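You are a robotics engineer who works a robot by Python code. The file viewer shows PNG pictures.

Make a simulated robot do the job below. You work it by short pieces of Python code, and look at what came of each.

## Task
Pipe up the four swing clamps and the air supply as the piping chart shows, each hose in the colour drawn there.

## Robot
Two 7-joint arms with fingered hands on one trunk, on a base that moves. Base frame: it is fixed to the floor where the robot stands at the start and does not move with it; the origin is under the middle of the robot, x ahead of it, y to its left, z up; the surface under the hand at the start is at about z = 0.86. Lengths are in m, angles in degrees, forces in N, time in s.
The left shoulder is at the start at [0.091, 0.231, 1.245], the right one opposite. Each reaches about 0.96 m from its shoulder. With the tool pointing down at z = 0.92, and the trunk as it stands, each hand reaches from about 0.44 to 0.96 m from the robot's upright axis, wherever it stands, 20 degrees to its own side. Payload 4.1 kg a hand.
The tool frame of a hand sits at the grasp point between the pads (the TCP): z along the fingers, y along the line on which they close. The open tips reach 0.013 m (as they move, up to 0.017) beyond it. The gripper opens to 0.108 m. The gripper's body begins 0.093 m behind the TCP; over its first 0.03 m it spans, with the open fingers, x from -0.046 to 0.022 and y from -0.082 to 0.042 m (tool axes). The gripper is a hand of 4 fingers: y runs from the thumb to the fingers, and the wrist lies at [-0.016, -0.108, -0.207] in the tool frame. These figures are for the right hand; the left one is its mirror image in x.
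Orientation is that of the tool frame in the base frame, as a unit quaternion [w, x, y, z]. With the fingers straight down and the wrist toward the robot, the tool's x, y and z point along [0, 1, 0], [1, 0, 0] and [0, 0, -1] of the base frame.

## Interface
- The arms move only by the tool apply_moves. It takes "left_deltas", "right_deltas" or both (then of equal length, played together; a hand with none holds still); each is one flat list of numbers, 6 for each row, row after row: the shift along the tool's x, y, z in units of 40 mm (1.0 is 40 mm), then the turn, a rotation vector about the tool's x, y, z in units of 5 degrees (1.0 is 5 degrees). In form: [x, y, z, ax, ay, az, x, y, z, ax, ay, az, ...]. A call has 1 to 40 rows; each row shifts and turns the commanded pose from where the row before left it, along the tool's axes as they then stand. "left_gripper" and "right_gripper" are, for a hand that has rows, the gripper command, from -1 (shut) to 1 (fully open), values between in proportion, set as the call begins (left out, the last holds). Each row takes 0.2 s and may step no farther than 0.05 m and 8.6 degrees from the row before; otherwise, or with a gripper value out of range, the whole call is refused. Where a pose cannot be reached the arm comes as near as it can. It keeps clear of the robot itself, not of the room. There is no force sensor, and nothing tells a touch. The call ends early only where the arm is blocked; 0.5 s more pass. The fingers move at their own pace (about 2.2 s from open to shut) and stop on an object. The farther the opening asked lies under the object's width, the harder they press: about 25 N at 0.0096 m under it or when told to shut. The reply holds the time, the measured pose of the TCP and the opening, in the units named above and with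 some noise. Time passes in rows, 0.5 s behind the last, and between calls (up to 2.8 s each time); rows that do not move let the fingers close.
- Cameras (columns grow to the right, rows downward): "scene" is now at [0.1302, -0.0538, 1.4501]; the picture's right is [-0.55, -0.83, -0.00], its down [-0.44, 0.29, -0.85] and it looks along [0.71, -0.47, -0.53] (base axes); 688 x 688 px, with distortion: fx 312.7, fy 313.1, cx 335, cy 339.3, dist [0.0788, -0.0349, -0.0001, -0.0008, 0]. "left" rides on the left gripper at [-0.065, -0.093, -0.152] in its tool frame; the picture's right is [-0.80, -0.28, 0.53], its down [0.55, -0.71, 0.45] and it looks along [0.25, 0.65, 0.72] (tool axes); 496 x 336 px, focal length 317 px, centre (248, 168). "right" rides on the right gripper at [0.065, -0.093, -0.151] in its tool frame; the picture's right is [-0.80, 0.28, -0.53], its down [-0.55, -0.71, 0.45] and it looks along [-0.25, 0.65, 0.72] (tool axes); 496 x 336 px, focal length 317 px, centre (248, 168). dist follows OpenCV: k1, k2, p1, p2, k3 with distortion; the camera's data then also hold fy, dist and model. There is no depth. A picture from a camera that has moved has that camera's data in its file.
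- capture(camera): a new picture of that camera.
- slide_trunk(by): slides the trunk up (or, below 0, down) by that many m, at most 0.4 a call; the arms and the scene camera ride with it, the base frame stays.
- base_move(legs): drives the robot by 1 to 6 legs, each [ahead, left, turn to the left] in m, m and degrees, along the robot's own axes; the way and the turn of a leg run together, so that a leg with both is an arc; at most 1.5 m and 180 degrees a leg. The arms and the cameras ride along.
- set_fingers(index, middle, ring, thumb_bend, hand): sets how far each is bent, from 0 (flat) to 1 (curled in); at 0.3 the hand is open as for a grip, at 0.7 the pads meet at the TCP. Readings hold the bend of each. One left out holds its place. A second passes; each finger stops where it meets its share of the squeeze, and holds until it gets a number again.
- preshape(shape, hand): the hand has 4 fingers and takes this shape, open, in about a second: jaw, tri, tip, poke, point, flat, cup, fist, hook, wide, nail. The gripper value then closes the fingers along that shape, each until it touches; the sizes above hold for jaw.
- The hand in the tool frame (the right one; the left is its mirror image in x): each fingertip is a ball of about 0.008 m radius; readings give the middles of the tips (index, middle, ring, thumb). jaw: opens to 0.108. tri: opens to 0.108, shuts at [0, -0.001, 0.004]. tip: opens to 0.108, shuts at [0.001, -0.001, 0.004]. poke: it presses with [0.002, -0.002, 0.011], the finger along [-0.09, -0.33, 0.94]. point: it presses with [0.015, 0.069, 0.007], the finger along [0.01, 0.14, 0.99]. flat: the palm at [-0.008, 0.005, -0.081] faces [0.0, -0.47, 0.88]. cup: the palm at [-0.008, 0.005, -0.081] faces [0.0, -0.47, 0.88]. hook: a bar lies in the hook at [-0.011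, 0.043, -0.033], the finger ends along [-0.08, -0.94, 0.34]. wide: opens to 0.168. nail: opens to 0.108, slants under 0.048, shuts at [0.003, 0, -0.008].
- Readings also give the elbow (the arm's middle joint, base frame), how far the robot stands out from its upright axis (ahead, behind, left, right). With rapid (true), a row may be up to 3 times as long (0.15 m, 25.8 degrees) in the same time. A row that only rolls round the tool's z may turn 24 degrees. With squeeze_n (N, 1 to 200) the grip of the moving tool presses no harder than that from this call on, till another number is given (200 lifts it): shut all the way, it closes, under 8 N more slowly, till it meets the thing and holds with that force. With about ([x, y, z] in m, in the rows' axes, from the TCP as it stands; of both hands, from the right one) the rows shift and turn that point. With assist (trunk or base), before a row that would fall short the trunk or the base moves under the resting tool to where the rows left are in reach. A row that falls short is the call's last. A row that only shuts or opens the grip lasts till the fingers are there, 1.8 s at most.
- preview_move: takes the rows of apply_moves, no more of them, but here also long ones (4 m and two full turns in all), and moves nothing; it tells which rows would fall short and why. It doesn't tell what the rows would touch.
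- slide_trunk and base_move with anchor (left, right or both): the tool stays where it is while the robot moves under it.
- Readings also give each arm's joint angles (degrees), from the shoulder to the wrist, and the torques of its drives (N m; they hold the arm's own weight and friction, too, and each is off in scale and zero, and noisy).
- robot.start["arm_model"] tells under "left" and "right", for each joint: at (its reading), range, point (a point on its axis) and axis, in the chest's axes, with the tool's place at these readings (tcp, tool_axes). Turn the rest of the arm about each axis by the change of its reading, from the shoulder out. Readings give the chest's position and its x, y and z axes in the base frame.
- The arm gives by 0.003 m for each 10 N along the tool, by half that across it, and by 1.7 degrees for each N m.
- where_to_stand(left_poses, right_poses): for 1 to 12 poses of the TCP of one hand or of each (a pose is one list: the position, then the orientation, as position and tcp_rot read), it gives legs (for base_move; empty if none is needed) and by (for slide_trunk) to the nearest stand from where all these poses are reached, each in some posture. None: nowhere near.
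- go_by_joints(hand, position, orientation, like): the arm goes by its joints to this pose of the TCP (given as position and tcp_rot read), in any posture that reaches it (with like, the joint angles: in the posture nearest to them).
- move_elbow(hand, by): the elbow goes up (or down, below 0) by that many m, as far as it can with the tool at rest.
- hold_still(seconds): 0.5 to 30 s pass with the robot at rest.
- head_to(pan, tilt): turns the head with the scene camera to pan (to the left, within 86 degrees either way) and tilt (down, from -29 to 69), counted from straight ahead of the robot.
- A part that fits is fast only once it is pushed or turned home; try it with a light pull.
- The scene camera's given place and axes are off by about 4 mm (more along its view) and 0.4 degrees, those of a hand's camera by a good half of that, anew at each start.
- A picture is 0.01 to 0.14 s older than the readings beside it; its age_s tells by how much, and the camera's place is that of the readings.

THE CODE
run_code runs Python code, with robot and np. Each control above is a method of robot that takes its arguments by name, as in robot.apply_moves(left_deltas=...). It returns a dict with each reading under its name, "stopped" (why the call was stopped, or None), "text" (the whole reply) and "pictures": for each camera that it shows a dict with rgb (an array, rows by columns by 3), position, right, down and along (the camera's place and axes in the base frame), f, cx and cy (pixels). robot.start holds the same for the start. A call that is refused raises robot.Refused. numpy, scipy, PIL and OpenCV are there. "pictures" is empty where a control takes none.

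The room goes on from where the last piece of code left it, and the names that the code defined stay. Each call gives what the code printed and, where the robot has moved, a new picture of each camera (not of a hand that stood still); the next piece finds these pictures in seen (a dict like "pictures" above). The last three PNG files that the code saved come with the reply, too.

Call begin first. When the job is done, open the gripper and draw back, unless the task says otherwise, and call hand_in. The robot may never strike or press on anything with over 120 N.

Request:
begin()

```text
The code runs in /workdir/runs/start0.
t: 0.0
left_position: [0.6664, -0.109, 1.2013]
left_tcp_rot: [0.0, 0.708, 0.707, 0.0]
left_grip_width: 0.1078
left_shape: jaw
left_bend: [0.3, 0.3, 0.3, 0.3]
left_fingertips: [[-0.0089, 0.061, 0.0037], [0.0106, 0.0616, 0.0039], [0.0276, 0.0623, 0.0], [0.0069, -0.061, 0.0021]]
left_joint angles: [105.6, 26.0, -66.6, 69.9, -110.2, 88.1, -114.7]
left_joint torques: [23.41, 8.01, 8.25, -1.51, -0.27, -0.04, 0.18]
left_elbow: [0.4564, 0.2283, 1.3652]
right_position: [0.3769, -0.5585, 1.2028]
right_tcp_rot: [-0.001, 0.707, 0.708, 0.0]
right_grip_width: 0.1076
right_shape: jaw
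right_bend: [0.3, 0.3, 0.3, 0.3]
right_fingertips: [[0.009, 0.0609, 0.004], [-0.0101, 0.062, 0.004], [-0.0278, 0.0618, -0.0001], [-0.0074, -0.0606, 0.0013]]
right_joint angles: [-20.3, 78.3, 63.4, 128.0, 92.7, -97.0, 24.2]
right_joint torques: [1.09, 16.93, 6.64, -2.02, -0.54, 0.53, -0.08]
right_elbow: [0.0179, -0.6192, 1.1732]
trunk travel left (down, up): [-0.725, 0.215]
robot x, y, heading: [0.0024, 0.0002, 0.2]
stands out: [0.748, 0.289, 0.31, 0.688]
chest position: [0.0032, -0.0037, 1.2176]
chest axes: [[1.0, 0.0, -0.0032], [0.0, 1.0, 0.0025], [0.0032, -0.0025, 1.0]]
head pan, tilt: [-33.6, 31.8]
at 0 s; pictures: scene, right, left
```

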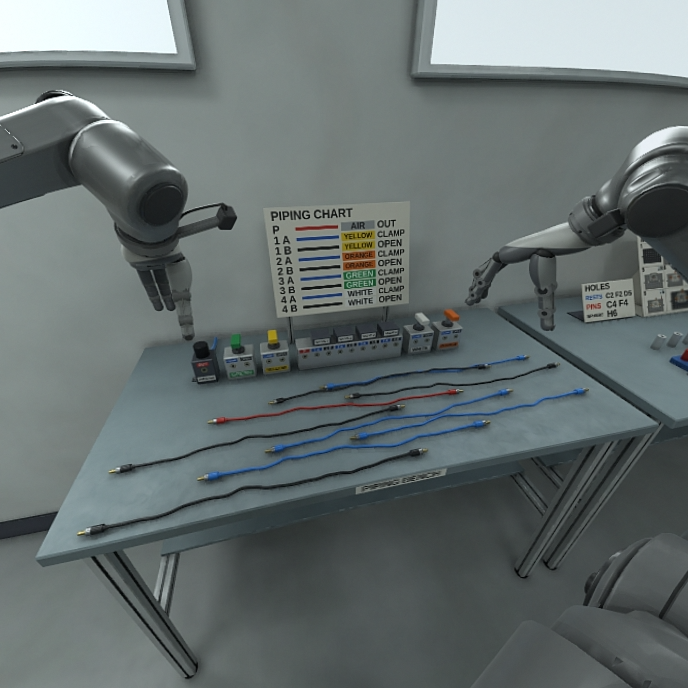

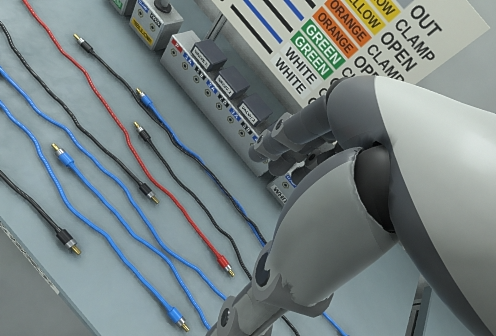

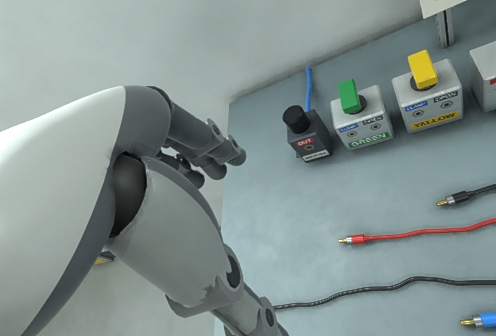

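```python
from PIL import Image
import cv2, os
print(os.getcwd())
st=robot.start
print(st.keys())
for k,v in st['pictures'].items():
    print(k,{a:b for a,b in v.items() if a!='rgb'})
print(st['arm_model'])
def sv(rgb,name,box=None,s=3):
    im=Image.fromarray(rgb)
    if box: im=im.crop(box)
    im=im.resize((int(im.width*s),int(im.height*s)),Image.LANCZOS)
    im.save(name)
sv(st['pictures']['scene']['rgb'],'a.png',(170,190,490,400),4)
sv(st['pictures']['scene']['rgb'],'b.png',(50,300,620,560),2.5)
```

```text
/workdir/runs/start0
dict_keys(['stopped', 'text', 't', 'left_position', 'left_tcp_rot', 'left_grip_width', 'left_shape', 'left_bend', 'left_fingertips', 'left_joint angles', 'left_joint torques', 'left_elbow', 'right_position', 'right_tcp_rot', 'right_grip_width', 'right_shape', 'right_bend', 'right_fingertips', 'right_joint angles', 'right_joint torques', 'right_elbow', 'trunk travel left (down, up)', 'robot x, y, heading', 'stands out', 'chest position', 'chest axes', 'head pan, tilt', 'pictures', 'arm_model'])
scene {'position': array([ 0.1302, -0.0538,  1.4501]), 'right': array([-5.528e-01, -8.333e-01, -3.000e-04]), 'down': array([-0.4418,  0.2934, -0.8478]), 'along': array([ 0.7066, -0.4685, -0.5303]), 'f': 312.7, 'cx': 335.0, 'cy': 339.3, 'fy': 313.1, 'dist': array([ 0.0788, -0.0349, -0.0001, -0.0008,  0.    ]), 'model': 'radial', 'age_s': 0.033}
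right {'position': array([ 0.2848, -0.4931,  1.3552]), 'right': array([ 0.2832, -0.7994,  0.5299]), 'down': array([-0.7058, -0.5478, -0.4492]), 'along': array([ 0.6494, -0.2467, -0.7193]), 'f': 317.4, 'cx': 248.0, 'cy': 168.0, 'age_s': 0.019}
left {'position': array([ 0.5732, -0.1738,  1.3527]), 'right': array([-0.2822, -0.7983, -0.5322]), 'down': array([-0.7066,  0.5481, -0.4475]), 'along': array([ 0.6489,  0.2498, -0.7187]), 'f': 317.4, 'cx': 248.0, 'cy': 168.0, 'age_s': 0.043}
{'left': {'at': [105.64, 26.04, -66.65, 69.93, -110.18, 88.11, -114.75], 'range': [[-66.0, 170.0], [-23.0, 147.0], [-147.0, 147.0], [2.0, 144.0], [-164.0, 164.0], [-115.0, 115.0], [-172.0, 172.0]], 'point': [[0.0661, 0.1687, 0.0001], [0.087, 0.2342, 0.0264], [0.1962, 0.2421, 0.0612], [0.4518, 0.2293, 0.1466], [0.517, 0.1463, 0.1785], [0.5492, -0.0846, 0.1946], [0.5825, -0.0848, 0.1509]], 'axis': [[0.0009, -0.9561, -0.2932], [-0.2725, -0.2823, 0.9198], [-0.9506, -0.069, -0.3028], [0.3092, -0.1201, -0.9434], [-0.3531, 0.9066, -0.2311], [0.7221, 0.4212, 0.5488], [-0.6062, 0.0031, 0.7953]], 'slides': [False, False, False, False, False, False, False], 'tcp': [0.6586, -0.1017, -0.0117], 'tool_axes': [[-0.0003, 1.0, -0.0041], [1.0, 0.0003, 0.0055], [0.0055, -0.0041, -1.0]]}, 'right': {'at': [-20.32, 78.34, 63.42, 128.0, 92.71, -97.03, 24.18], 'range': [[-66.0, 170.0], [-23.0, 147.0], [-147.0, 147.0], [2.0, 144.0], [-164.0, 164.0], [-115.0, 115.0], [-172.0, 172.0]], 'point': [[0.0661, -0.1627, 0.0009], [0.0586, -0.2358, 0.0024], [0.0394, -0.3474, -0.0173], [0.0163, -0.6151, -0.0418], [0.0938, -0.6007, 0.0353], [0.2601, -0.5683, 0.1963], [0.2935, -0.5684, 0.1526]], 'axis': [[-0.0009, -0.9546, 0.2979], [-0.9388, 0.1035, 0.3286], [-0.1671, -0.9709, -0.1716], [-0.7048, -0.0041, 0.7094], [0.6461, 0.4091, 0.6443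], [0.3259, -0.9113, 0.2518], [0.6059, -0.0031, -0.7955]], 'slides': [False, False, False, False, False, False, False], 'tcp': [0.3694, -0.5529, -0.0101], 'tool_axes': [[0.0, 1.0, -0.0039], [1.0, 0.0, 0.0051], [0.0051, -0.0039, -1.0]]}}
at 0 s; pictures: a.png, b.png
```

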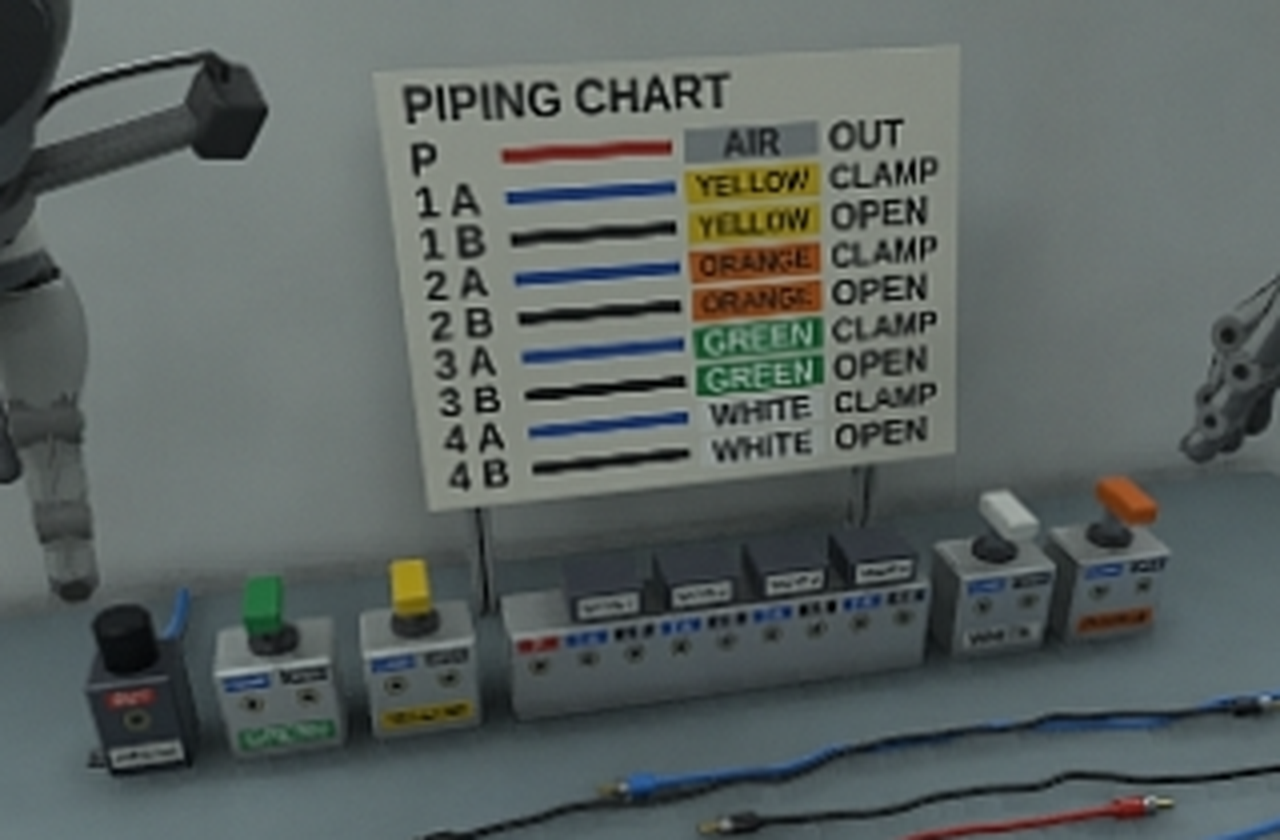

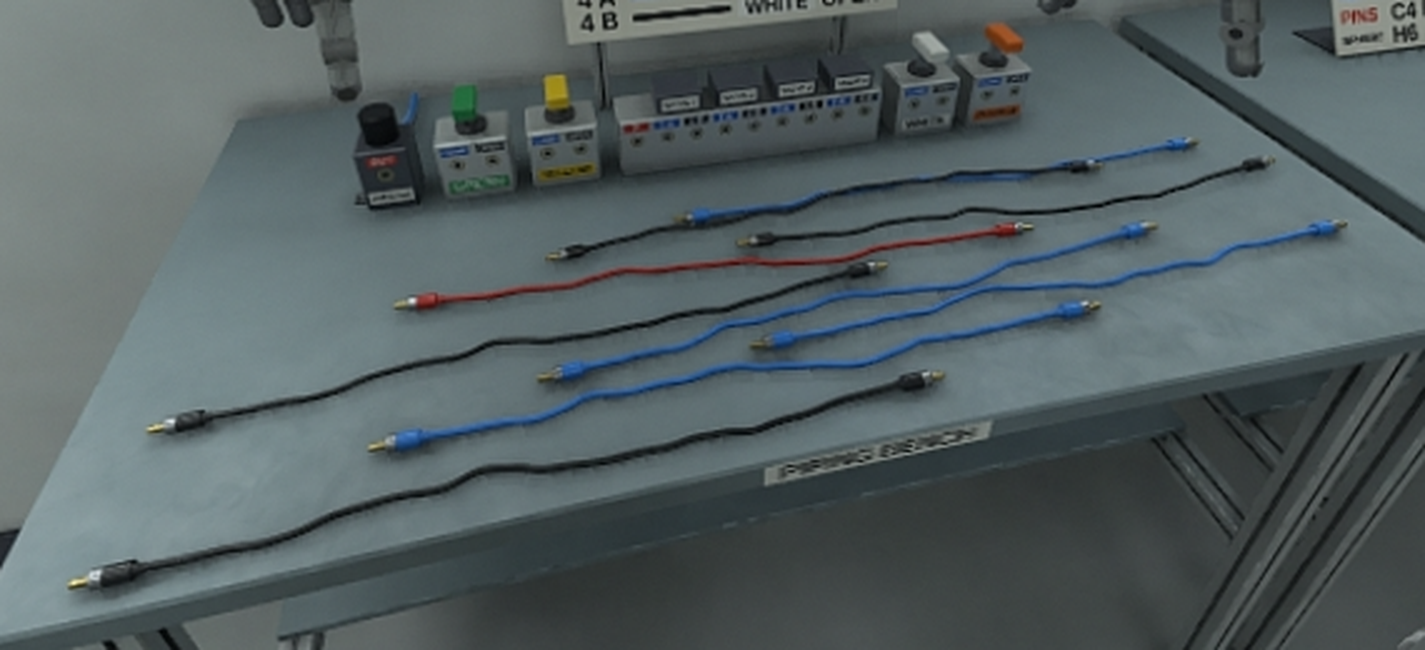

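```python
from scipy.spatial.transform import Rotation as Rot
np.set_printoptions(precision=4,suppress=True,linewidth=150)
def camR(c): return np.array([c['right'],c['down'],c['along']],float).T
def Kd(c):
    K=np.array([[c['f'],0,c['cx']],[0,c.get('fy',c['f']),c['cy']],[0,0,1]],float)
    d=np.array(c.get('dist',np.zeros(5)),float)
    return K,d
def ray(c,u,v):
    K,d=Kd(c)
    p=cv2.undistortPointsIter(np.array([[[u,v]]],float),K,d,None,None,(3,100,1e-9))[0,0]
    r=camR(c)@np.array([p[0],p[1],1.]); return r/np.linalg.norm(r)
def onz(c,u,v,z):
    r=ray(c,u,v); p=np.array(c['position']); return p+r*(z-p[2])/r[2]
def onplane(c,u,v,p0,n):
    r=ray(c,u,v); p=np.array(c['position']); return p+r*np.dot(np.array(p0)-p,n)/np.dot(r,n)
def proj(c,P):
    K,d=Kd(c); P=np.atleast_2d(np.array(P,float))
    q=(P-np.array(c['position']))@camR(c)
    uv=cv2.projectPoints(q,np.zeros(3),np.zeros(3),K,d)[0][:,0]
    return uv if len(uv)>1 else uv[0]
def tri(obs):
    A=np.zeros((3,3));b=np.zeros(3)
    for c,u,v in obs:
        r=ray(c,u,v);M=np.eye(3)-np.outer(r,r);A+=M;b+=M@np.array(c['position'])
    P=np.linalg.solve(A,b)
    return P,[np.round(proj(c,P)-np.array([u,v]),1) for c,u,v in obs]
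S0=st['pictures']['scene'];L0=st['pictures']['left'];R0=st['pictures']['right']
for n,(u,v) in dict(fl=(37,558),fr=(660,424),bl=(146,347),br=(488,308),airb=(197,383),manl=(299,371),manr=(401,356),orr=(462,348)).items():
    print(n,onz(S0,u,v,0.86))
print(tri([(S0,208,422),(L0,339,241)]))
print(tri([(S0,463,391),(R0,234,275)]))
print(tri([(S0,428,450),(R0,80,252)]))
print(tri([(S0,204,370),(L0,309,148)]))
```

```text
fl [0.6224 0.2081 0.86  ]
fr [ 0.162  -1.0157  0.86  ]
bl [ 1.2258 -0.0215  0.86  ]
br [ 0.7688 -1.24    0.86  ]
airb [ 0.9387 -0.1142  0.86  ]
manl [ 0.8252 -0.3825  0.86  ]
manr [ 0.7114 -0.698   0.86  ]
orr [ 0.6336 -0.9013  0.86  ]
(array([ 0.7819, -0.0997,  0.8493]), [array([-0.9, -0. ]), array([ 1.2, -0.1])])
(array([ 0.4918, -0.7066,  0.8747]), [array([-2.2, -1.7]), array([-1.1,  4.2])])
(array([ 0.4121, -0.4814,  0.8714]), [array([-3. , -2.6]), array([-2.4,  5.8])])
(array([ 0.9422, -0.1395,  0.8939]), [array([-0.6, -0.1]), array([ 0.9, -0.1])])
at 0 s; pictures: none, as the robot has not moved
```

```python
import time
r=robot.head_to(pan=-20,tilt=65)
print(r['text']); print(r['pictures'].keys())
```

```text
t: 1.4
left_position: [0.6661, -0.1092, 1.2012]
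left_tcp_rot: [-0.001, 0.708, 0.707, 0.0]
left_grip_width: 0.1078
left_shape: jaw
left_bend: [0.3, 0.3, 0.3, 0.3]
left_fingertips: [[-0.0089, 0.061, 0.0037], [0.0106, 0.0616, 0.0039], [0.0276, 0.0623, 0.0], [0.0069, -0.061, 0.0021]]
left_joint angles: [105.7, 26.0, -66.7, 69.9, -110.1, 88.2, -114.8]
left_joint torques: [23.36, 8.04, 8.34, -1.58, -0.24, -0.03, 0.17]
left_elbow: [0.4564, 0.2283, 1.3652]
right_position: [0.3766, -0.5587, 1.2025]
right_tcp_rot: [-0.001, 0.707, 0.708, 0.0]
right_grip_width: 0.1076
right_shape: jaw
right_bend: [0.3, 0.3, 0.3, 0.3]
right_fingertips: [[0.009, 0.0609, 0.004], [-0.0101, 0.062, 0.004], [-0.0278, 0.0618, -0.0001], [-0.0074, -0.0606, 0.0013]]
right_joint angles: [-20.3, 78.3, 63.4, 128.0, 92.8, -97.1, 24.2]
right_joint torques: [1.27, 17.84, 7.27, -1.26, -0.68, 0.49, -0.13]
right_elbow: [0.0179, -0.6192, 1.1732]
trunk travel left (down, up): [-0.725, 0.215]
robot x, y, heading: [0.0024, 0.0002, 0.2]
stands out: [0.748, 0.289, 0.31, 0.688]
chest position: [0.0032, -0.0037, 1.2176]
chest axes: [[1.0, 0.0, -0.0032], [0.0, 1.0, 0.0025], [0.0032, -0.0025, 1.0]]
head pan, tilt: [-19.9, 65.0]
dict_keys([])
at 1 s; pictures: scene
```

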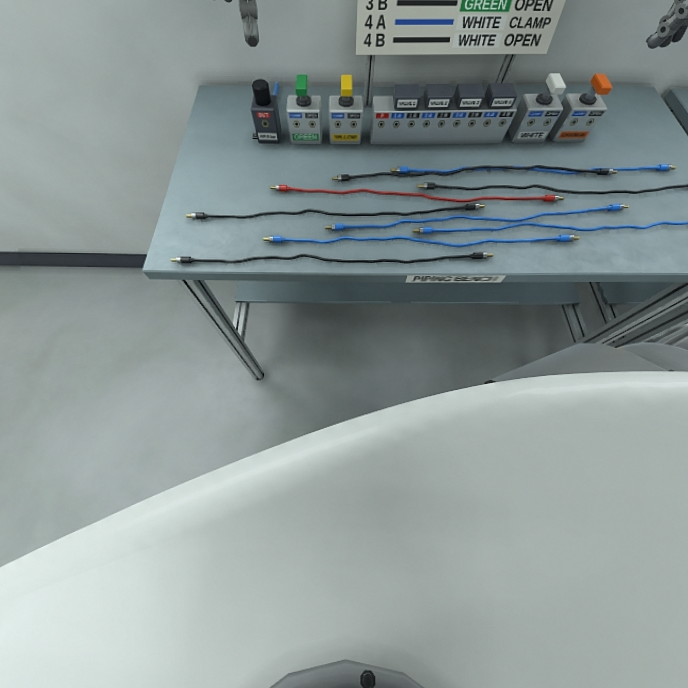

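```python
S=seen['scene']
a=onz(S,143,270,.86);b=onz(S,680,276,.86)
print(a,b,np.degrees(np.arctan2(*(a-b)[[1,0]]))-90)
r=robot.base_move(legs=[[0,0,-20.8],[0,-0.22,0]])
print(r['text'])
r=robot.head_to(pan=0,tilt=45)
```

```text
[0.6329 0.211  0.86  ] [ 0.2422 -0.8118  0.86  ] -20.908675800976283
t: 4.5
left_position: [0.5074, -0.5381, 1.2016]
left_tcp_rot: [0.0, 0.823, 0.568, -0.001]
left_grip_width: 0.1078
left_shape: jaw
left_bend: [0.3, 0.3, 0.3, 0.3]
left_fingertips: [[-0.0089, 0.061, 0.0037], [0.0106, 0.0616, 0.0039], [0.0276, 0.0623, 0.0], [0.0069, -0.061, 0.0021]]
left_joint angles: [105.6, 26.2, -66.6, 70.1, -110.1, 88.2, -114.8]
left_joint torques: [24.34, 6.69, 8.05, -1.48, -0.31, -0.08, 0.11]
left_elbow: [0.4316, -0.1567, 1.3651]
right_position: [0.0769, -0.8583, 1.2051]
right_tcp_rot: [0.0, 0.823, 0.568, -0.001]
right_grip_width: 0.1076
right_shape: jaw
right_bend: [0.3, 0.3, 0.3, 0.3]
right_fingertips: [[0.009, 0.0609, 0.004], [-0.0101, 0.062, 0.004], [-0.0278, 0.0618, -0.0001], [-0.0074, -0.0606, 0.0013]]
right_joint angles: [-20.3, 78.5, 63.5, 128.1, 92.8, -97.1, 24.4]
right_joint torques: [1.86, 17.25, 6.26, -2.11, -0.87, 0.49, -0.07]
right_elbow: [-0.278, -0.7904, 1.1755]
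trunk travel left (down, up): [-0.725, 0.215]
robot x, y, heading: [-0.0794, -0.2074, -21.2]
stands out: [0.748, 0.289, 0.314, 0.685]
chest position: [-0.0742, -0.2061, 1.2197]
chest axes: [[0.9344, -0.3561, -0.0031], [0.3561, 0.9344, 0.0], [0.0029, -0.0011, 1.0]]
head pan, tilt: [-19.9, 65.1]
at 6 s; pictures: scene, right, left
```

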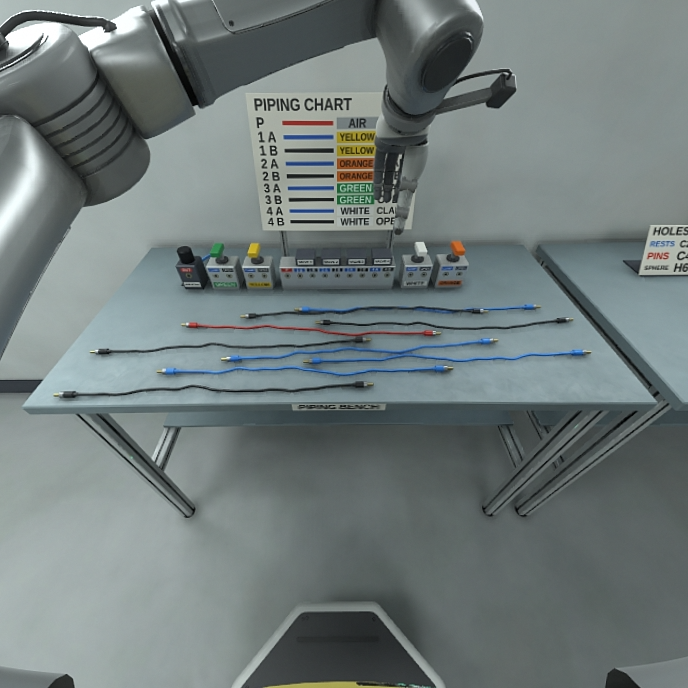

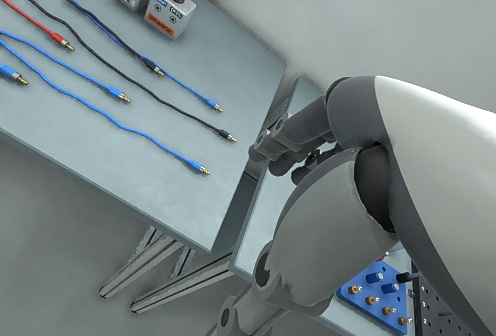

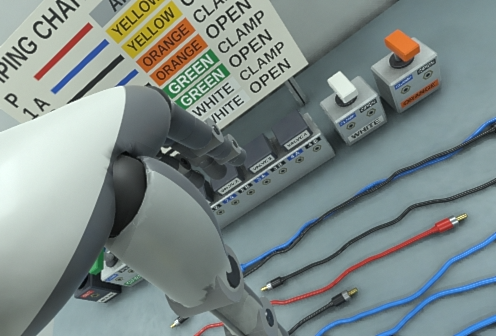

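```python
TH=np.radians(-20.9)
RT=Rot.from_euler('z',TH).as_matrix()  # bench->base
def toT(p): return RT.T@np.array(p,float)
def toB(p): return RT@np.array(p,float)
def camT(c):
    d=dict(c)
    for k in('position','right','down','along'): d[k]=toT(c[k])
    return d
def q2R(q): return Rot.from_quat([q[1],q[2],q[3],q[0]]).as_matrix()
def R2q(R):
    q=Rot.from_matrix(R).as_quat(); return [float(q[3]),float(q[0]),float(q[1]),float(q[2])]
last=r
def upd(r):
    global last
    last=r
    if r.get('stopped'): print('STOPPED:',r['stopped'])
    return r
def pose(h,r=None):
    r=r or last
    return toT(r[h+'_position']),RT.T@q2R(r[h+'_tcp_rot'])
def cap(n):
    r=robot.capture(camera=n)
    c=camT(r['pictures'][n])
    if 'left_position' in r: 
        upd(r); c['r']={k:v for k,v in r.items() if k!='pictures'}
    return c
def Rx(a): return Rot.from_euler('x',a,degrees=True).as_matrix()
def Ry(a): return Rot.from_euler('y',a,degrees=True).as_matrix()
def Rz(a): return Rot.from_euler('z',a,degrees=True).as_matrix()
RD=np.array([[0,1,0],[1,0,0],[0,0,-1.]]).T
def rows_between(p0,R0,p1,R1,step=0.03,astep=6,n=None):
    rv=Rot.from_matrix(R0.T@R1).as_rotvec()
    if n is None: n=max(1,int(np.ceil(max(np.linalg.norm(p1-p0)/step,np.degrees(np.linalg.norm(rv))/astep)-1e-6)))
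    rows=[];R=R0.copy();dR=Rot.from_rotvec(rv/n).as_matrix()
    for i in range(n):
        rows.append(np.r_[R.T@(p1-p0)/n/0.04,np.degrees(rv/n)/5]);R=R@dR
    return rows
def flat(rows): return [float(x) for r in rows for x in r]
def path_rows(h,wps,step=0.03,astep=6):
    p,R=pose(h);rows=[]
    for p1,R1 in wps:
        p1=p if p1 is None else np.array(p1,float); R1=R if R1 is None else R1
        rows+=rows_between(p,R,p1,R1,step,astep);p,R=p1,R1
    return rows
def prev(h,wps):
    rows=path_rows(h,wps,0.045,8)
    return robot.preview_move(**{h+'_deltas':flat(rows)})
def show(h):
    p,R=pose(h); print(h,'p',p,'x',R[:,0].round(3),'y',R[:,1].round(3),'z',R[:,2].round(3),'w',last[h+'_grip_width'],'q',last[h+'_joint angles'],'elb',toT(last[h+'_elbow']).round(3))
def go(h,wps,step=0.03,astep=6,grip=None,quiet=False,**kw):
    rows=path_rows(h,wps,step,astep)
    for i in range(0,len(rows),40):
        a={h+'_deltas':flat(rows[i:i+40])}
        if grip is not None: a[h+'_gripper']=grip
        r=upd(robot.apply_moves(**a,**kw))
        if r.get('stopped'): break
    if not quiet: show(h)
    return r
S=cap('scene'); print(S.keys())
show('left');show('right')
print(toT(list(last['robot x, y, heading'][:2])+[0]),S['position'])
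for n,(u,v) in dict(fl=(24,407),fr=(657,402),bl=(152,247),br=(524,244),manl=(283,290),manr=(393,288),nose=(340,604)).items():
    print(n,onz(S,u,v,0.86))
sv(S['rgb'],'a.png',(30,230,620,420),3)
sv(seen['left']['rgb'],'b.png',(180,10,496,336),3)
```

```text
dict_keys(['position', 'right', 'down', 'along', 'f', 'cx', 'cy', 'fy', 'dist', 'model', 'age_s', 'rgb'])
left p [ 0.6667 -0.3255  1.2011] x [ 0.002  1.    -0.001] y [ 1.    -0.002 -0.003] z [-0.003 -0.001 -1.   ] w 0.1078 q [105.6, 26.1, -66.7, 70.0, -110.1, 88.2, -114.8] elb [0.453 0.005 1.363]
right p [ 0.3774 -0.777   1.2034] x [0.002 1.    0.001] y [ 1.    -0.002 -0.002] z [-0.002  0.001 -1.   ] w 0.1076 q [-20.3, 78.4, 63.5, 128.0, 92.8, -97.1, 24.3] elb [ 0.02  -0.837  1.175]
[-0.0001 -0.2219  0.    ] [ 0.1367 -0.2227  1.43  ]
fl [0.5077 0.4138 0.86  ]
fr [ 0.5186 -0.8856  0.86  ]
bl [1.1562 0.4194 0.86  ]
br [ 1.1731 -0.8878  0.86  ]
manl [ 0.9114 -0.0634  0.86  ]
manr [ 0.9207 -0.3974  0.86  ]
nose [ 0.1919 -0.2284  0.86  ]
at 6 s; pictures: a.png, b.png
```

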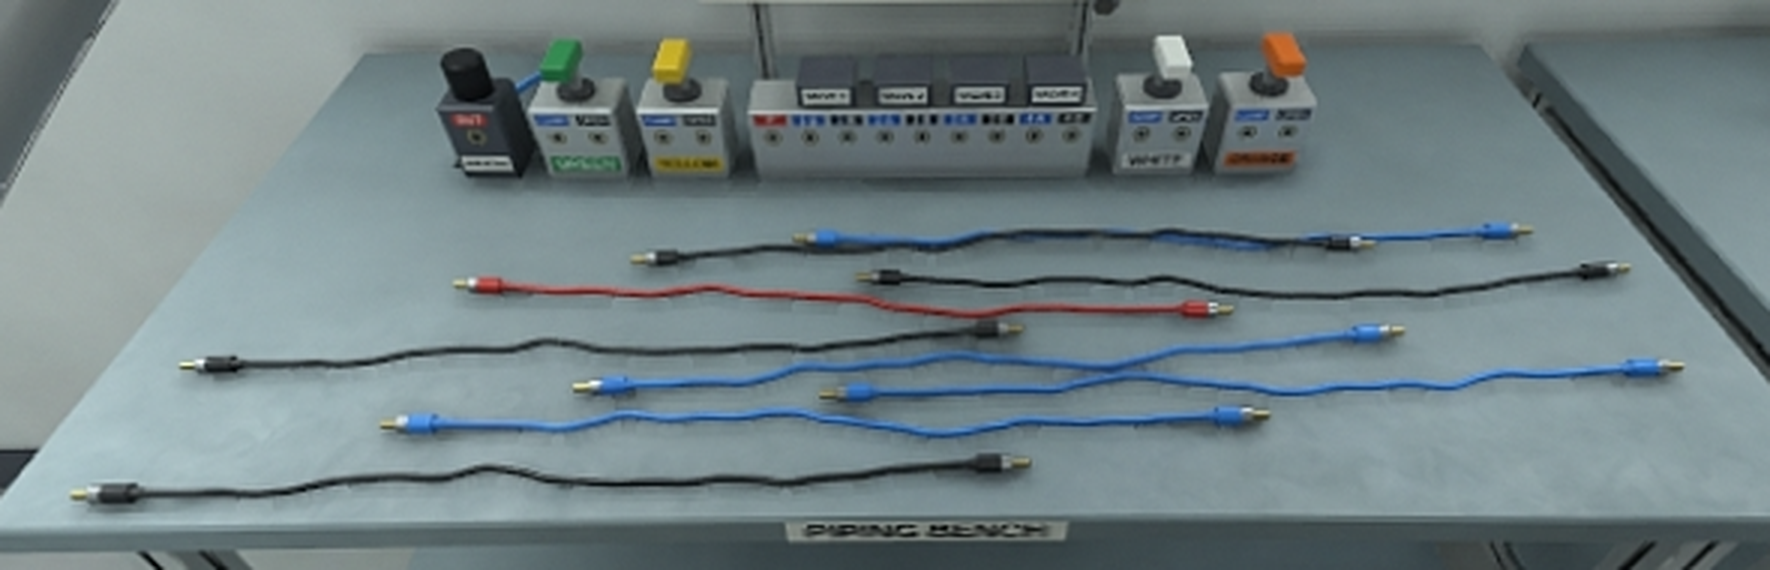

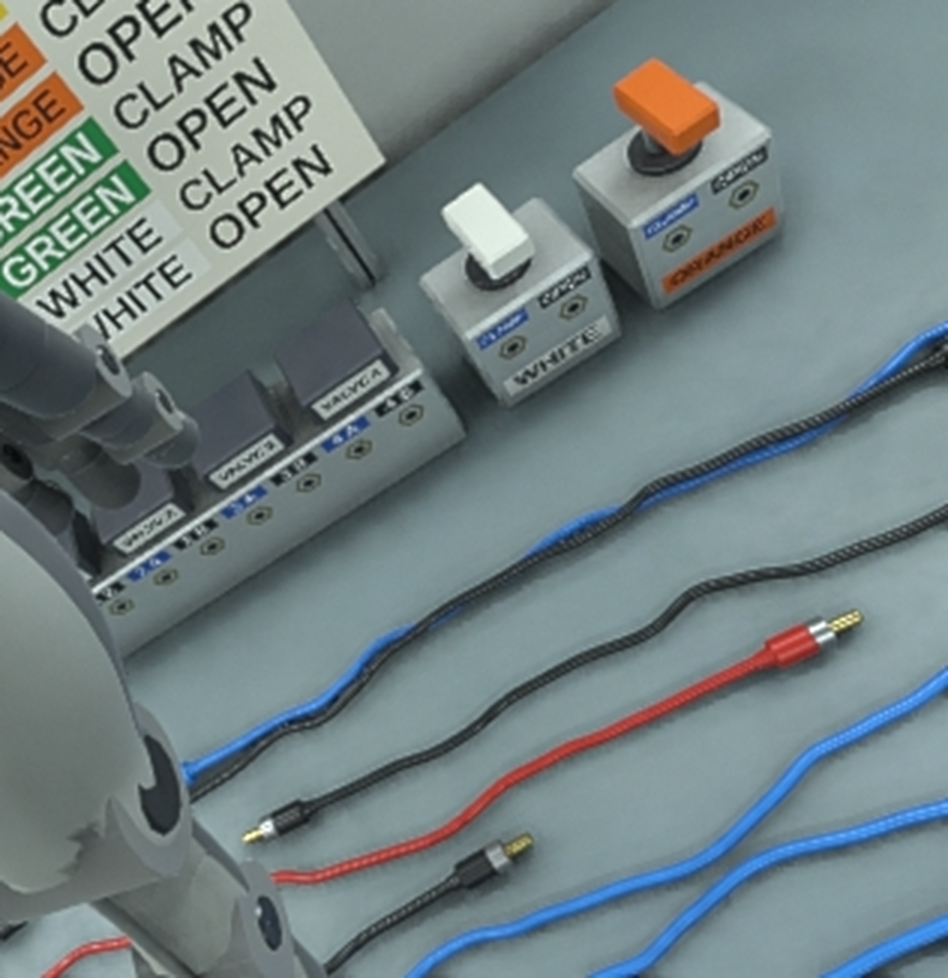

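```python
from scipy.optimize import least_squares
AM=st['arm_model']
def fk_chest(h,q,pts=False):
    m=AM[h];R=np.eye(3);t=np.zeros(3);P=[]
    for i in range(7):
        a=np.array(m['axis'][i]);a=a/np.linalg.norm(a);p=np.array(m['point'][i])
        P.append(R@p+t)
        Ri=Rot.from_rotvec(a*np.radians(q[i]-m['at'][i])).as_matrix()
        t=t+R@(p-Ri@p);R=R@Ri
    pp=R@np.array(m['tcp'])+t;RR=R@np.array(m['tool_axes']).T
    return (pp,RR,np.array(P)) if pts else (pp,RR)
def chest():
    return toT(last['chest position']),RT.T@np.array(last['chest axes']).T
def ik(h,p,R,q0=None,cp=None,nst=1):
    c,CR=chest()
    if cp is not None: c=np.array(cp);CR=np.eye(3)
    pc=CR.T@(np.array(p)-c);Rc=CR.T@R
    rg=np.array(AM[h]['range']);mid=rg.mean(1);hw=(rg[:,1]-rg[:,0])/2
    q0=np.array(last[h+'_joint angles'] if q0 is None else q0,float)
    def f(q):
        a,b=fk_chest(h,q)
        return np.r_[(a-pc)*1000,Rot.from_matrix(Rc.T@b).as_rotvec()*200,0.5*((q-mid)/hw)**3]
    out=[]
    rs=np.random.RandomState(0)
    for k in range(nst):
        qq=q0 if k==0 else mid+hw*rs.uniform(-.8,.8,7)
        s=least_squares(f,np.clip(qq,rg[:,0]+1.1,rg[:,1]-1.1),bounds=(rg[:,0]+1,rg[:,1]-1),x_scale=30,max_nfev=60)
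        e=np.linalg.norm(s.fun[:6]);out.append((s.cost,e,s.x))
    out.sort(key=lambda x:x[0]);_,e,q=out[0]
    return round(e,1),q.round(0),round((hw-np.abs(q-mid)).min(),0),(c+CR@fk_chest(h,q,True)[2][3]).round(2)
c,CR=chest();print(c,CR)
for h in('left','right'):
    a,b=fk_chest(h,last[h+'_joint angles']);print(c+CR@a,pose(h)[0])
for fw in(0.15,0.25):
  cp=[fw,-0.22,1.22]
  for yaw,tilt in((0,0),(90,0),(90,30),(-90,0),(-90,30),(-90,45)):
    R=Ry(-tilt)@Rz(yaw)@RD
    for y in(0.0,-0.25,-0.6):
        print(fw,yaw,tilt,y,ik('right',[0.885,y,0.905],R,cp=cp,nst=4))
```

```text
[ 0.0037 -0.2228  1.2169] [[ 1.     -0.0006  0.0031]
 [ 0.0006  1.     -0.0023]
 [-0.0031  0.0023  1.    ]]
[ 0.662  -0.3232  1.2022] [ 0.6667 -0.3255  1.2011]
[ 0.3732 -0.7752  1.205 ] [ 0.3774 -0.777   1.2034]
0.15 0 0 0.0 (np.float64(0.0), array([ 86.,  -5., -89.,  47.,  53., -64.,  83.]), np.float64(18.0), array([ 0.58, -0.29,  1.17]))
0.15 0 0 -0.25 (np.float64(0.0), array([ 44.,  -7., -14.,  79.,  -9., -87.,  28.]), np.float64(16.0), array([ 0.49, -0.36,  0.96]))
0.15 0 0 -0.6 (np.float64(0.0), array([ 48.,  62., -56.,  93.,  49., -55.,  48.]), np.float64(51.0), array([ 0.46, -0.75,  1.13]))
0.15 90 0 0.0 (np.float64(19.6), array([ 84.,  -8., -51.,  21.,  91., -60., -56.]), np.float64(15.0), array([ 0.57, -0.28,  1.17]))
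0.15 90 0 -0.25 (np.float64(0.0), array([ 69.,  26., -55.,  62.,  97., -69., -51.]), np.float64(46.0), array([ 0.6 , -0.52,  1.13]))
0.15 90 0 -0.6 (np.float64(0.0), array([ 67.,  43., -45.,  34., 105., -90., -90.]), np.float64(25.0), array([ 0.57, -0.63,  1.16]))
0.15 90 30 0.0 (np.float64(0.0), array([ 75.,   7., -75.,  64.,  58., -39., -21.]), np.float64(30.0), array([ 0.6 , -0.39,  1.12]))
0.15 90 30 -0.25 (np.float64(0.0), array([ 58.,  37., -60.,  93.,  62., -46., -36.]), np.float64(51.0), array([ 0.56, -0.6 ,  1.09]))
0.15 90 30 -0.6 (np.float64(0.0), array([ 57.,  65., -76.,  60., -35.,  47.,  56.]), np.float64(58.0), array([ 0.47, -0.75,  1.17]))
0.15 -90 0 0.0 (np.float64(84.2), array([ 88., -22.,  26.,  13., 140.,  93., -59.]), np.float64(1.0), array([ 0.54, -0.22,  1.19]))
0.15 -90 0 -0.25 (np.float64(0.0), array([  89.,   -2.,  -86.,    8., -112.,   98.,  -64.]), np.float64(6.0), array([ 0.59, -0.3 ,  1.19]))
0.15 -90 0 -0.6 (np.float64(0.0), array([  85.,   45., -103.,   51., -102.,   84.,  -64.]), np.float64(31.0), array([ 0.59, -0.6 ,  1.25]))
0.15 -90 30 0.0 (np.float64(40.1), array([  92.,  -22., -110.,   28.,   76.,  -85.,  171.]), np.float64(1.0), array([ 0.52, -0.2 ,  1.16]))
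0.15 -90 30 -0.25 (np.float64(0.0), array([  49.,  -12.,  -26.,   59.,  -31., -106.,  131.]), np.float64(9.0), array([ 0.5 , -0.32,  0.99]))
0.15 -90 30 -0.6 (np.float64(0.0), array([ 35.,   3.,   8.,  81., -37., -88.,  95.]), np.float64(26.0), array([ 0.47, -0.45,  0.93]))
0.15 -90 45 0.0 (np.float64(36.7), array([  86.,  -22.,  -62.,   16., -163.,   86.,  -19.]), np.float64(1.0), array([ 0.52, -0.2 ,  1.16]))
0.15 -90 45 -0.25 (np.float64(0.0), array([  81.,   16.,  -84.,   66., -144.,  100.,   -6.]), np.float64(15.0), array([ 0.61, -0.43,  1.17]))
0.15 -90 45 -0.6 (np.float64(0.0), array([ 26.,  12.,  -6.,  88., -31., -81., 114.]), np.float64(34.0), array([ 0.42, -0.51,  0.9 ]))
0.25 0 0 0.0 (np.float64(0.0), array([ 82.,   3., -87.,  77.,  44., -79.,  99.]), np.float64(26.0), array([ 0.7 , -0.35,  1.16]))
0.25 0 0 -0.25 (np.float64(0.0), array([ 101.,   36., -122.,  112.,   41.,  -54.,  124.]), np.float64(25.0), array([ 0.71, -0.52,  1.32]))
0.25 0 0 -0.6 (np.float64(0.0), array([ 33.,  70., -45., 113.,  42., -60.,  55.]), np.float64(31.0), array([ 0.48, -0.79,  1.12]))
0.25 90 0 0.0 (np.float64(0.0), array([ 75.,   7., -65.,  66.,  85., -57., -24.]), np.float64(30.0), array([ 0.7 , -0.39,  1.13]))
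0.25 90 0 -0.25 (np.float64(0.0), array([ 63.,  39., -61.,  94.,  92., -61., -32.]), np.float64(50.0), array([ 0.67, -0.61,  1.12]))
0.25 90 0 -0.6 (np.float64(0.0), array([ 63.,  66., -83.,  59., -40.,  70.,  78.]), np.float64(45.0), array([ 0.58, -0.75,  1.2 ]))
0.25 90 30 0.0 (np.float64(0.0), array([ 65.,  11., -72.,  88.,  38., -52.,  -6.]), np.float64(34.0), array([ 0.68, -0.43,  1.07]))
0.25 90 30 -0.25 (np.float64(0.0), array([ 57.,  46., -71., 113.,  47., -43., -13.]), np.float64(31.0), array([ 0.63, -0.66,  1.11]))
0.25 90 30 -0.6 (np.float64(0.0), array([ 55.,  80., -84.,  86., -29.,  33.,  53.]), np.float64(58.0), array([ 0.5 , -0.8 ,  1.22]))
0.25 -90 0 0.0 (np.float64(42.1), array([  90.,  -22.,  -30.,   11., -163.,  104.,  -49.]), np.float64(1.0), array([ 0.62, -0.2 ,  1.19]))
0.25 -90 0 -0.25 (np.float64(0.0), array([  96.,   15., -107.,   57.,  -86.,   96.,  -33.]), np.float64(19.0), array([ 0.72, -0.4 ,  1.26]))
0.25 -90 0 -0.6 (np.float64(0.0), array([  88.,   57., -107.,   79., -103.,   85.,  -47.]), np.float64(30.0), array([ 0.65, -0.67,  1.29]))
0.25 -90 30 0.0 (np.float64(11.4), array([  88.,  -22.,  -63.,   24., -150.,  103.,  -23.]), np.float64(1.0), array([ 0.62, -0.2 ,  1.17]))
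0.25 -90 30 -0.25 (np.float64(0.0), array([  33.,  -17.,  -27.,   79.,  -47., -112.,  122.]), np.float64(3.0), array([ 0.52, -0.31,  0.93]))
0.25 -90 30 -0.6 (np.float64(0.0), array([ 23.,  -0.,   6., 102., -39., -94.,  88.]), np.float64(21.0), array([ 0.5 , -0.44,  0.88]))
0.25 -90 45 0.0 (np.float64(7.3), array([  83.,  -22.,  -67.,   32., -161.,  105.,  -11.]), np.float64(1.0), array([ 0.62, -0.2 ,  1.14]))
0.25 -90 45 -0.25 (np.float64(0.0), array([  91.,   16., -101.,   84., -126.,  102.,   16.]), np.float64(13.0), array([ 0.72, -0.41,  1.23]))
0.25 -90 45 -0.6 (np.float64(0.0), array([ 14.,   7.,  -4., 107., -35., -85., 106.]), np.float64(30.0), array([ 0.45, -0.49,  0.86]))
at 6 s; pictures: none, as the robot has not moved
```

```python
MIR=np.diag([1,-1,1.]);MX=np.diag([-1,1,1.])
def Rh(h,yaw,tilt=0,roll=0):
    R=Rx(roll)@Ry(-tilt)@Rz(yaw)@RD
    return R if h=='right' else MIR@R@MX
print(prev('left',[([0.6,0.0,1.15],Rh('left',30))])['text'])
print(prev('right',[([0.5,-0.35,1.15],Rh('right',90))])['text'])
r=go('left',[([0.6,0.0,1.15],Rh('left',30))])
r=go('right',[([0.5,-0.35,1.15],Rh('right',90))])
r=upd(robot.preshape(shape='nail',hand='right'));print(r['right_fingertips'],r['right_bend'],r['right_grip_width'])
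```

```text
every row is in reach
left fingertips at the last pose, as now bent (base frame): [[0.59, -0.265, 1.147], [0.605, -0.254, 1.148], [0.619, -0.243, 1.152], [0.525, -0.161, 1.149]]
every row is in reach
right fingertips at the last pose, as now bent (base frame): [[0.353, -0.443, 1.146], [0.371, -0.449, 1.146], [0.388, -0.455, 1.15], [0.325, -0.563, 1.149]]
left p [ 0.6001 -0.0008  1.1514] x [0.496 0.868 0.006] y [ 0.868 -0.496 -0.004] z [-0.001  0.007 -1.   ] w 0.1078 q [77.3, 76.2, -56.1, 103.5, -89.4, 66.4, -162.3] elb [0.31  0.327 1.298]
right p [ 0.498  -0.3483  1.1514] x [-1.    -0.005  0.   ] y [-0.005  1.     0.   ] z [ 0.  0. -1.] w 0.1077 q [-52.9, 145.9, 70.3, 114.0, 149.9, -46.4, -46.0] elb [ 0.271 -0.678  1.453]
[[0.0008, 0.0568, 0.005], [-0.01, -0.0043, -0.0487], [-0.0266, -0.0077, -0.0548], [-0.0074, -0.0606, 0.0013]] [0.32, 0.92, 0.93, 0.31] 0.1039
at 14 s; pictures: scene, right, left
```

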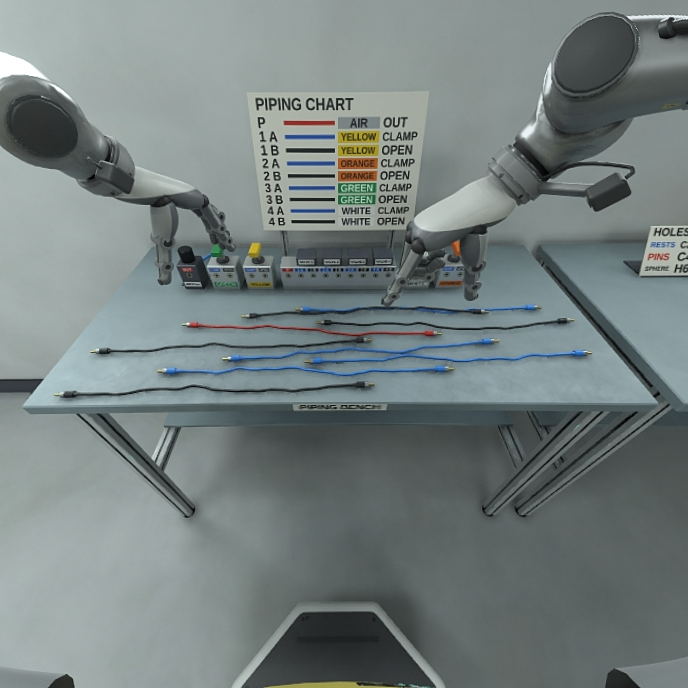

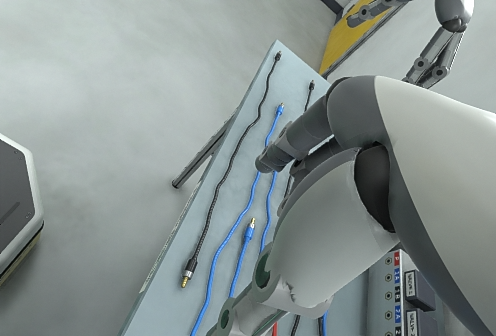

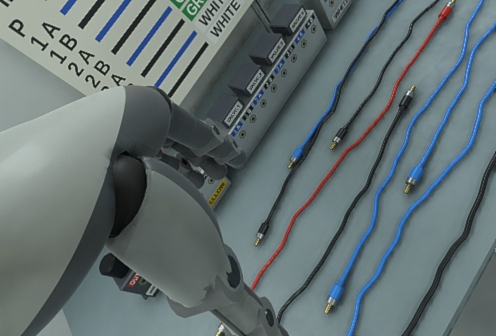

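```python
r=upd(robot.move_elbow(hand='right',by=-0.25));show('right')
def grip(h,g,n=1,**kw):
    r=upd(robot.apply_moves(**{h+'_deltas':[0.]*(6*n),h+'_gripper':g},**kw))
    print(h,'w',r[h+'_grip_width'],r[h+'_fingertips'][0],r[h+'_fingertips'][3],r[h+'_bend'])
    return r
for g in(-0.2,-0.4,-0.6,-0.75):
    r=grip('right',g)
print(r['pictures'].keys())
print(r['text'])
```

```text
right p [ 0.4988 -0.3491  1.151 ] x [-1.    -0.003 -0.001] y [-0.003  1.    -0.004] z [ 0.001 -0.004 -1.   ] w 0.1039 q [-65.6, 143.1, 85.5, 115.6, 138.6, -50.7, -36.9] elb [ 0.279 -0.705  1.414]
right w 0.0432 [0.0016, 0.0297, -0.0086] [-0.0003, -0.0298, -0.0089] [0.6, 0.93, 0.95, 0.3]
right w 0.032 [0.0006, 0.0239, -0.0087] [0.0003, -0.0238, -0.0085] [0.66, 0.93, 0.95, 0.29]
right w 0.0223 [0.0019, 0.019, -0.008] [0.0003, -0.019, -0.0091] [0.7, 0.93, 0.95, 0.3]
right w 0.0104 [0.0028, 0.012, -0.008] [0.0017, -0.0118, -0.0107] [0.73, 0.94, 0.96, 0.31]
dict_keys([])
t: 20.7
left_position: [0.5602, -0.2138, 1.1503]
left_tcp_rot: [-0.002, 0.942, 0.337, 0.002]
left_grip_width: 0.1078
left_shape: jaw
left_bend: [0.3, 0.3, 0.3, 0.3]
left_fingertips: [[-0.0089, 0.061, 0.0037], [0.0106, 0.0616, 0.0039], [0.0276, 0.0623, 0.0], [0.0069, -0.061, 0.0021]]
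left_joint angles: [77.3, 76.4, -56.0, 103.8, -89.4, 66.3, -162.2]
left_joint torques: [17.15, 6.72, 9.27, -1.57, 0.46, -0.48, 0.15]
left_elbow: [0.4021, 0.1946, 1.3008]
right_position: [0.3395, -0.5035, 1.1507]
right_tcp_rot: [0.0, 0.179, 0.984, 0.0]
right_grip_width: 0.0104
right_shape: nail
right_bend: [0.73, 0.94, 0.96, 0.31]
right_fingertips: [[0.0028, 0.012, -0.008], [-0.01, -0.0035, -0.0519], [-0.027, -0.0067, -0.0606], [0.0017, -0.0118, -0.0107]]
right_joint angles: [-65.5, 143.0, 85.4, 115.7, 138.8, -50.6, -36.9]
right_joint torques: [13.89, -1.09, 8.73, -4.56, -0.2, 0.37, -0.16]
right_elbow: [0.0085, -0.7565, 1.4161]
right joints allow a turn about the tool's z of: [90.0, -10.0]
trunk travel left (down, up): [-0.725, 0.215]
robot x, y, heading: [-0.0793, -0.2073, -21.2]
stands out: [0.682, 0.289, 0.617, 0.563]
chest position: [-0.0725, -0.2059, 1.2173]
chest axes: [[0.9344, -0.3562, -0.0038], [0.3562, 0.9344, -0.0004], [0.0036, -0.001, 1.0]]
head pan, tilt: [0.0, 45.1]
at 21 s; pictures: scene, right
```

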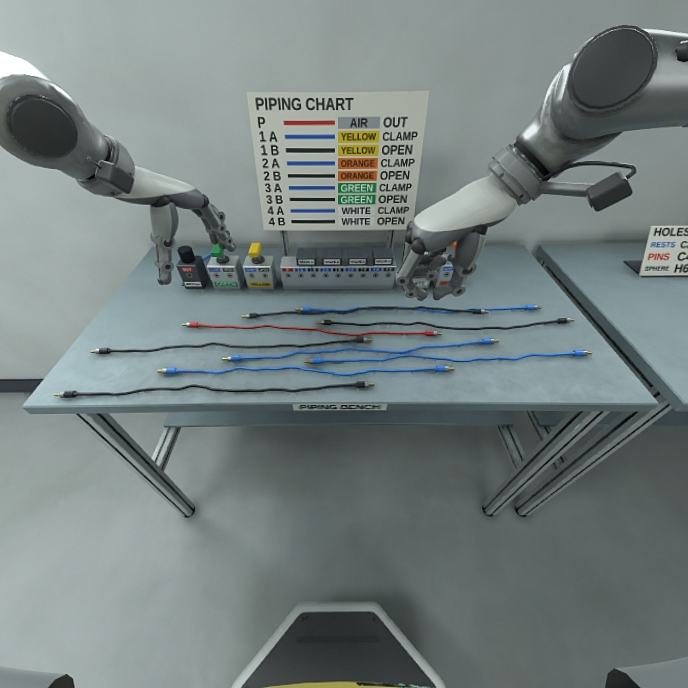

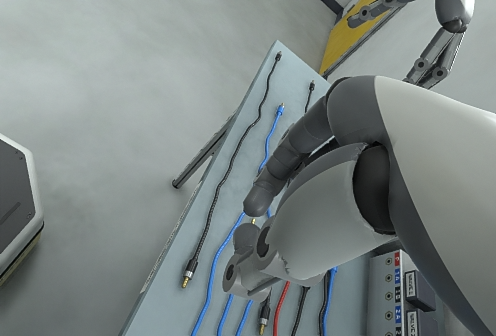

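```python
def camrel(h,c,r):
    p,R=pose(h,r); return R.T@(c['position']-p),R.T@camR(c)
CREL={h:camrel(h,camT(st['pictures'][h]),st) for h in('left','right')}
print(CREL)
def lookpose(h,cp,tg,roll,px=None):
    # tool pose that puts camera at cp with tg at pixel px
    t,Rc=CREL[h]
    if px is None: px=(350,168) if h=='left' else (146,168)
    d=Rc@np.array([(px[0]-248)/317.4,(px[1]-168)/317.4,1]);d/=np.linalg.norm(d)
    w=np.array(tg,float)-cp;w/=np.linalg.norm(w)
    def fr(a,up):
        b=np.cross(up,a);b/=np.linalg.norm(b);return np.array([a,b,np.cross(a,b)]).T
    A=fr(d,-Rc[:,1]);B=fr(w,np.array([0,0,1.]))
    R=B@Rx(roll)@A.T
    return np.array(cp)-R@t,R
def gj(h,p,R,like=None):
    a=dict(hand=h,position=[float(x) for x in toB(p)],orientation=R2q(RT@R))
    if like is not None:a['like']=[float(x) for x in like]
    r=upd(robot.go_by_joints(**a));show(h);return r
Rr=Rh('right',30,20);pr=np.array([0.68,-0.32,1.12])
print(ik('right',pr,Rr,nst=6))
cp=pr+Rr[:,0]*0.2+np.array([0,0,0.03])
for roll in range(-180,180,30):
    p,R=lookpose('left',cp,pr,roll);print(roll,p,ik('left',p,R,nst=3))
```

```text
{'left': (array([-0.0649, -0.0931, -0.1514]), array([[-0.7987,  0.5471,  0.2507],
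       [-0.2811, -0.7074,  0.6485],
       [ 0.5322,  0.4475,  0.7187]])), 'right': (array([ 0.0657, -0.0922, -0.1522]), array([[-0.799 , -0.5474, -0.2486],
       [ 0.2813, -0.7059,  0.6501],
       [-0.5314,  0.4494,  0.718 ]]))}
(np.float64(0.0), array([ 82.,  62., -78., 123.,  39., -57.,  64.]), np.float64(21.0), array([ 0.38, -0.7 ,  1.28]))
-180 [ 0.6225 -0.3279  1.157 ] (np.float64(0.0), array([  45.,   27.,  -35.,  105., -116.,   31.,   24.]), np.float64(39.0), array([0.37, 0.14, 1.  ]))
-150 [ 0.6127 -0.3339  1.1248] (np.float64(0.0), array([ 62.,  41., -78., 107., -39., -18., -67.]), np.float64(37.0), array([0.41, 0.19, 1.11]))
-120 [ 0.6185 -0.3316  1.0912] (np.float64(0.0), array([ 60.,  40., -78.,  99., -57., -15., -80.]), np.float64(45.0), array([0.41, 0.19, 1.09]))
-90 [ 0.6383 -0.3215  1.0653] (np.float64(0.0), array([ 54.,  38., -65.,  90., -90.,  -5., -82.]), np.float64(54.0), array([0.39, 0.19, 1.06]))
-60 [ 0.6667 -0.3064  1.0538] (np.float64(0.0), array([ 40.,  28., -50., 100.,  23., -11., 119.]), np.float64(44.0), array([0.34, 0.15, 0.97]))
-30 [ 0.6961 -0.2903  1.06  ] (np.float64(0.0), array([ 45.,  31., -52.,  94.,  21.,  -3.,  97.]), np.float64(50.0), array([0.37, 0.16, 1.  ]))
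0 [ 0.7187 -0.2775  1.0822] (np.float64(0.0), array([ 50.,  35., -53.,  94.,  33.,  -1.,  60.]), np.float64(50.0), array([0.39, 0.17, 1.04]))
30 [ 0.7284 -0.2714  1.1143] (np.float64(0.0), array([ 54.,  36., -54.,  88.,  -7.,   7.,  74.]), np.float64(56.0), array([0.4 , 0.18, 1.06]))
60 [ 0.7227 -0.2737  1.1479] (np.float64(0.0), array([ 55.,  36., -50.,  87., -35.,  12.,  74.]), np.float64(57.0), array([0.41, 0.18, 1.07]))
90 [ 0.7029 -0.2838  1.1739] (np.float64(0.0), array([ 59.,  39., -53.,  93., -45.,   9.,  59.]), np.float64(51.0), array([0.41, 0.19, 1.1 ]))
120 [ 0.6745 -0.2989  1.1853] (np.float64(0.0), array([ 64.,  43., -61.,  99., -55.,   2.,  44.]), np.float64(45.0), array([0.42, 0.2 , 1.14]))
150 [ 0.6451 -0.3151  1.1791] (np.float64(0.0), array([ 71.,  46., -75., 105., -51.,  -9.,  14.]), np.float64(39.0), array([0.43, 0.2 , 1.17]))
at 21 s; pictures: none, as the robot has not moved
```

```python
r=gj('right',pr,Rr,like=[70,55,-70,115,40,-57,60])
r=upd(robot.preshape(shape='nail',hand='left'))
r=grip('left',-0.7)
cp=pr+Rr[:,0]*0.27+np.array([0,0,0.02])
p,R=lookpose('left',cp,pr,0);print(p,np.linalg.norm(p-pr))
r=gj('left',p,R,like=[50,35,-53,94,33,-1,60])
L=cap('left');sv(L['rgb'],'a.png',(270,70,430,230),6)
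```

```text
right p [ 0.6807 -0.3198  1.1203] x [-0.472  0.865 -0.172] y [0.813 0.502 0.296] z [ 0.343 -0.    -0.939] w 0.0133 q [73.7, 58.8, -66.0, 123.0, 39.5, -64.0, 57.5] elb [ 0.388 -0.699  1.235]
left w 0.0163 [-0.0023, 0.0158, -0.0065] [-0.0005, -0.0166, -0.0087] [0.71, 0.93, 0.95, 0.3]
[ 0.6868 -0.2186  1.074 ] 0.11153782765009625
left p [ 0.687  -0.2188  1.0738] x [ 0.757  0.355 -0.548] y [ 0.631 -0.182  0.754] z [ 0.168 -0.917 -0.362] w 0.0163 q [59.5, 52.9, -70.0, 107.5, 96.0, 18.7, 11.3] elb [0.378 0.255 1.139]
at 34 s; pictures: scene, right, left, a.png
```

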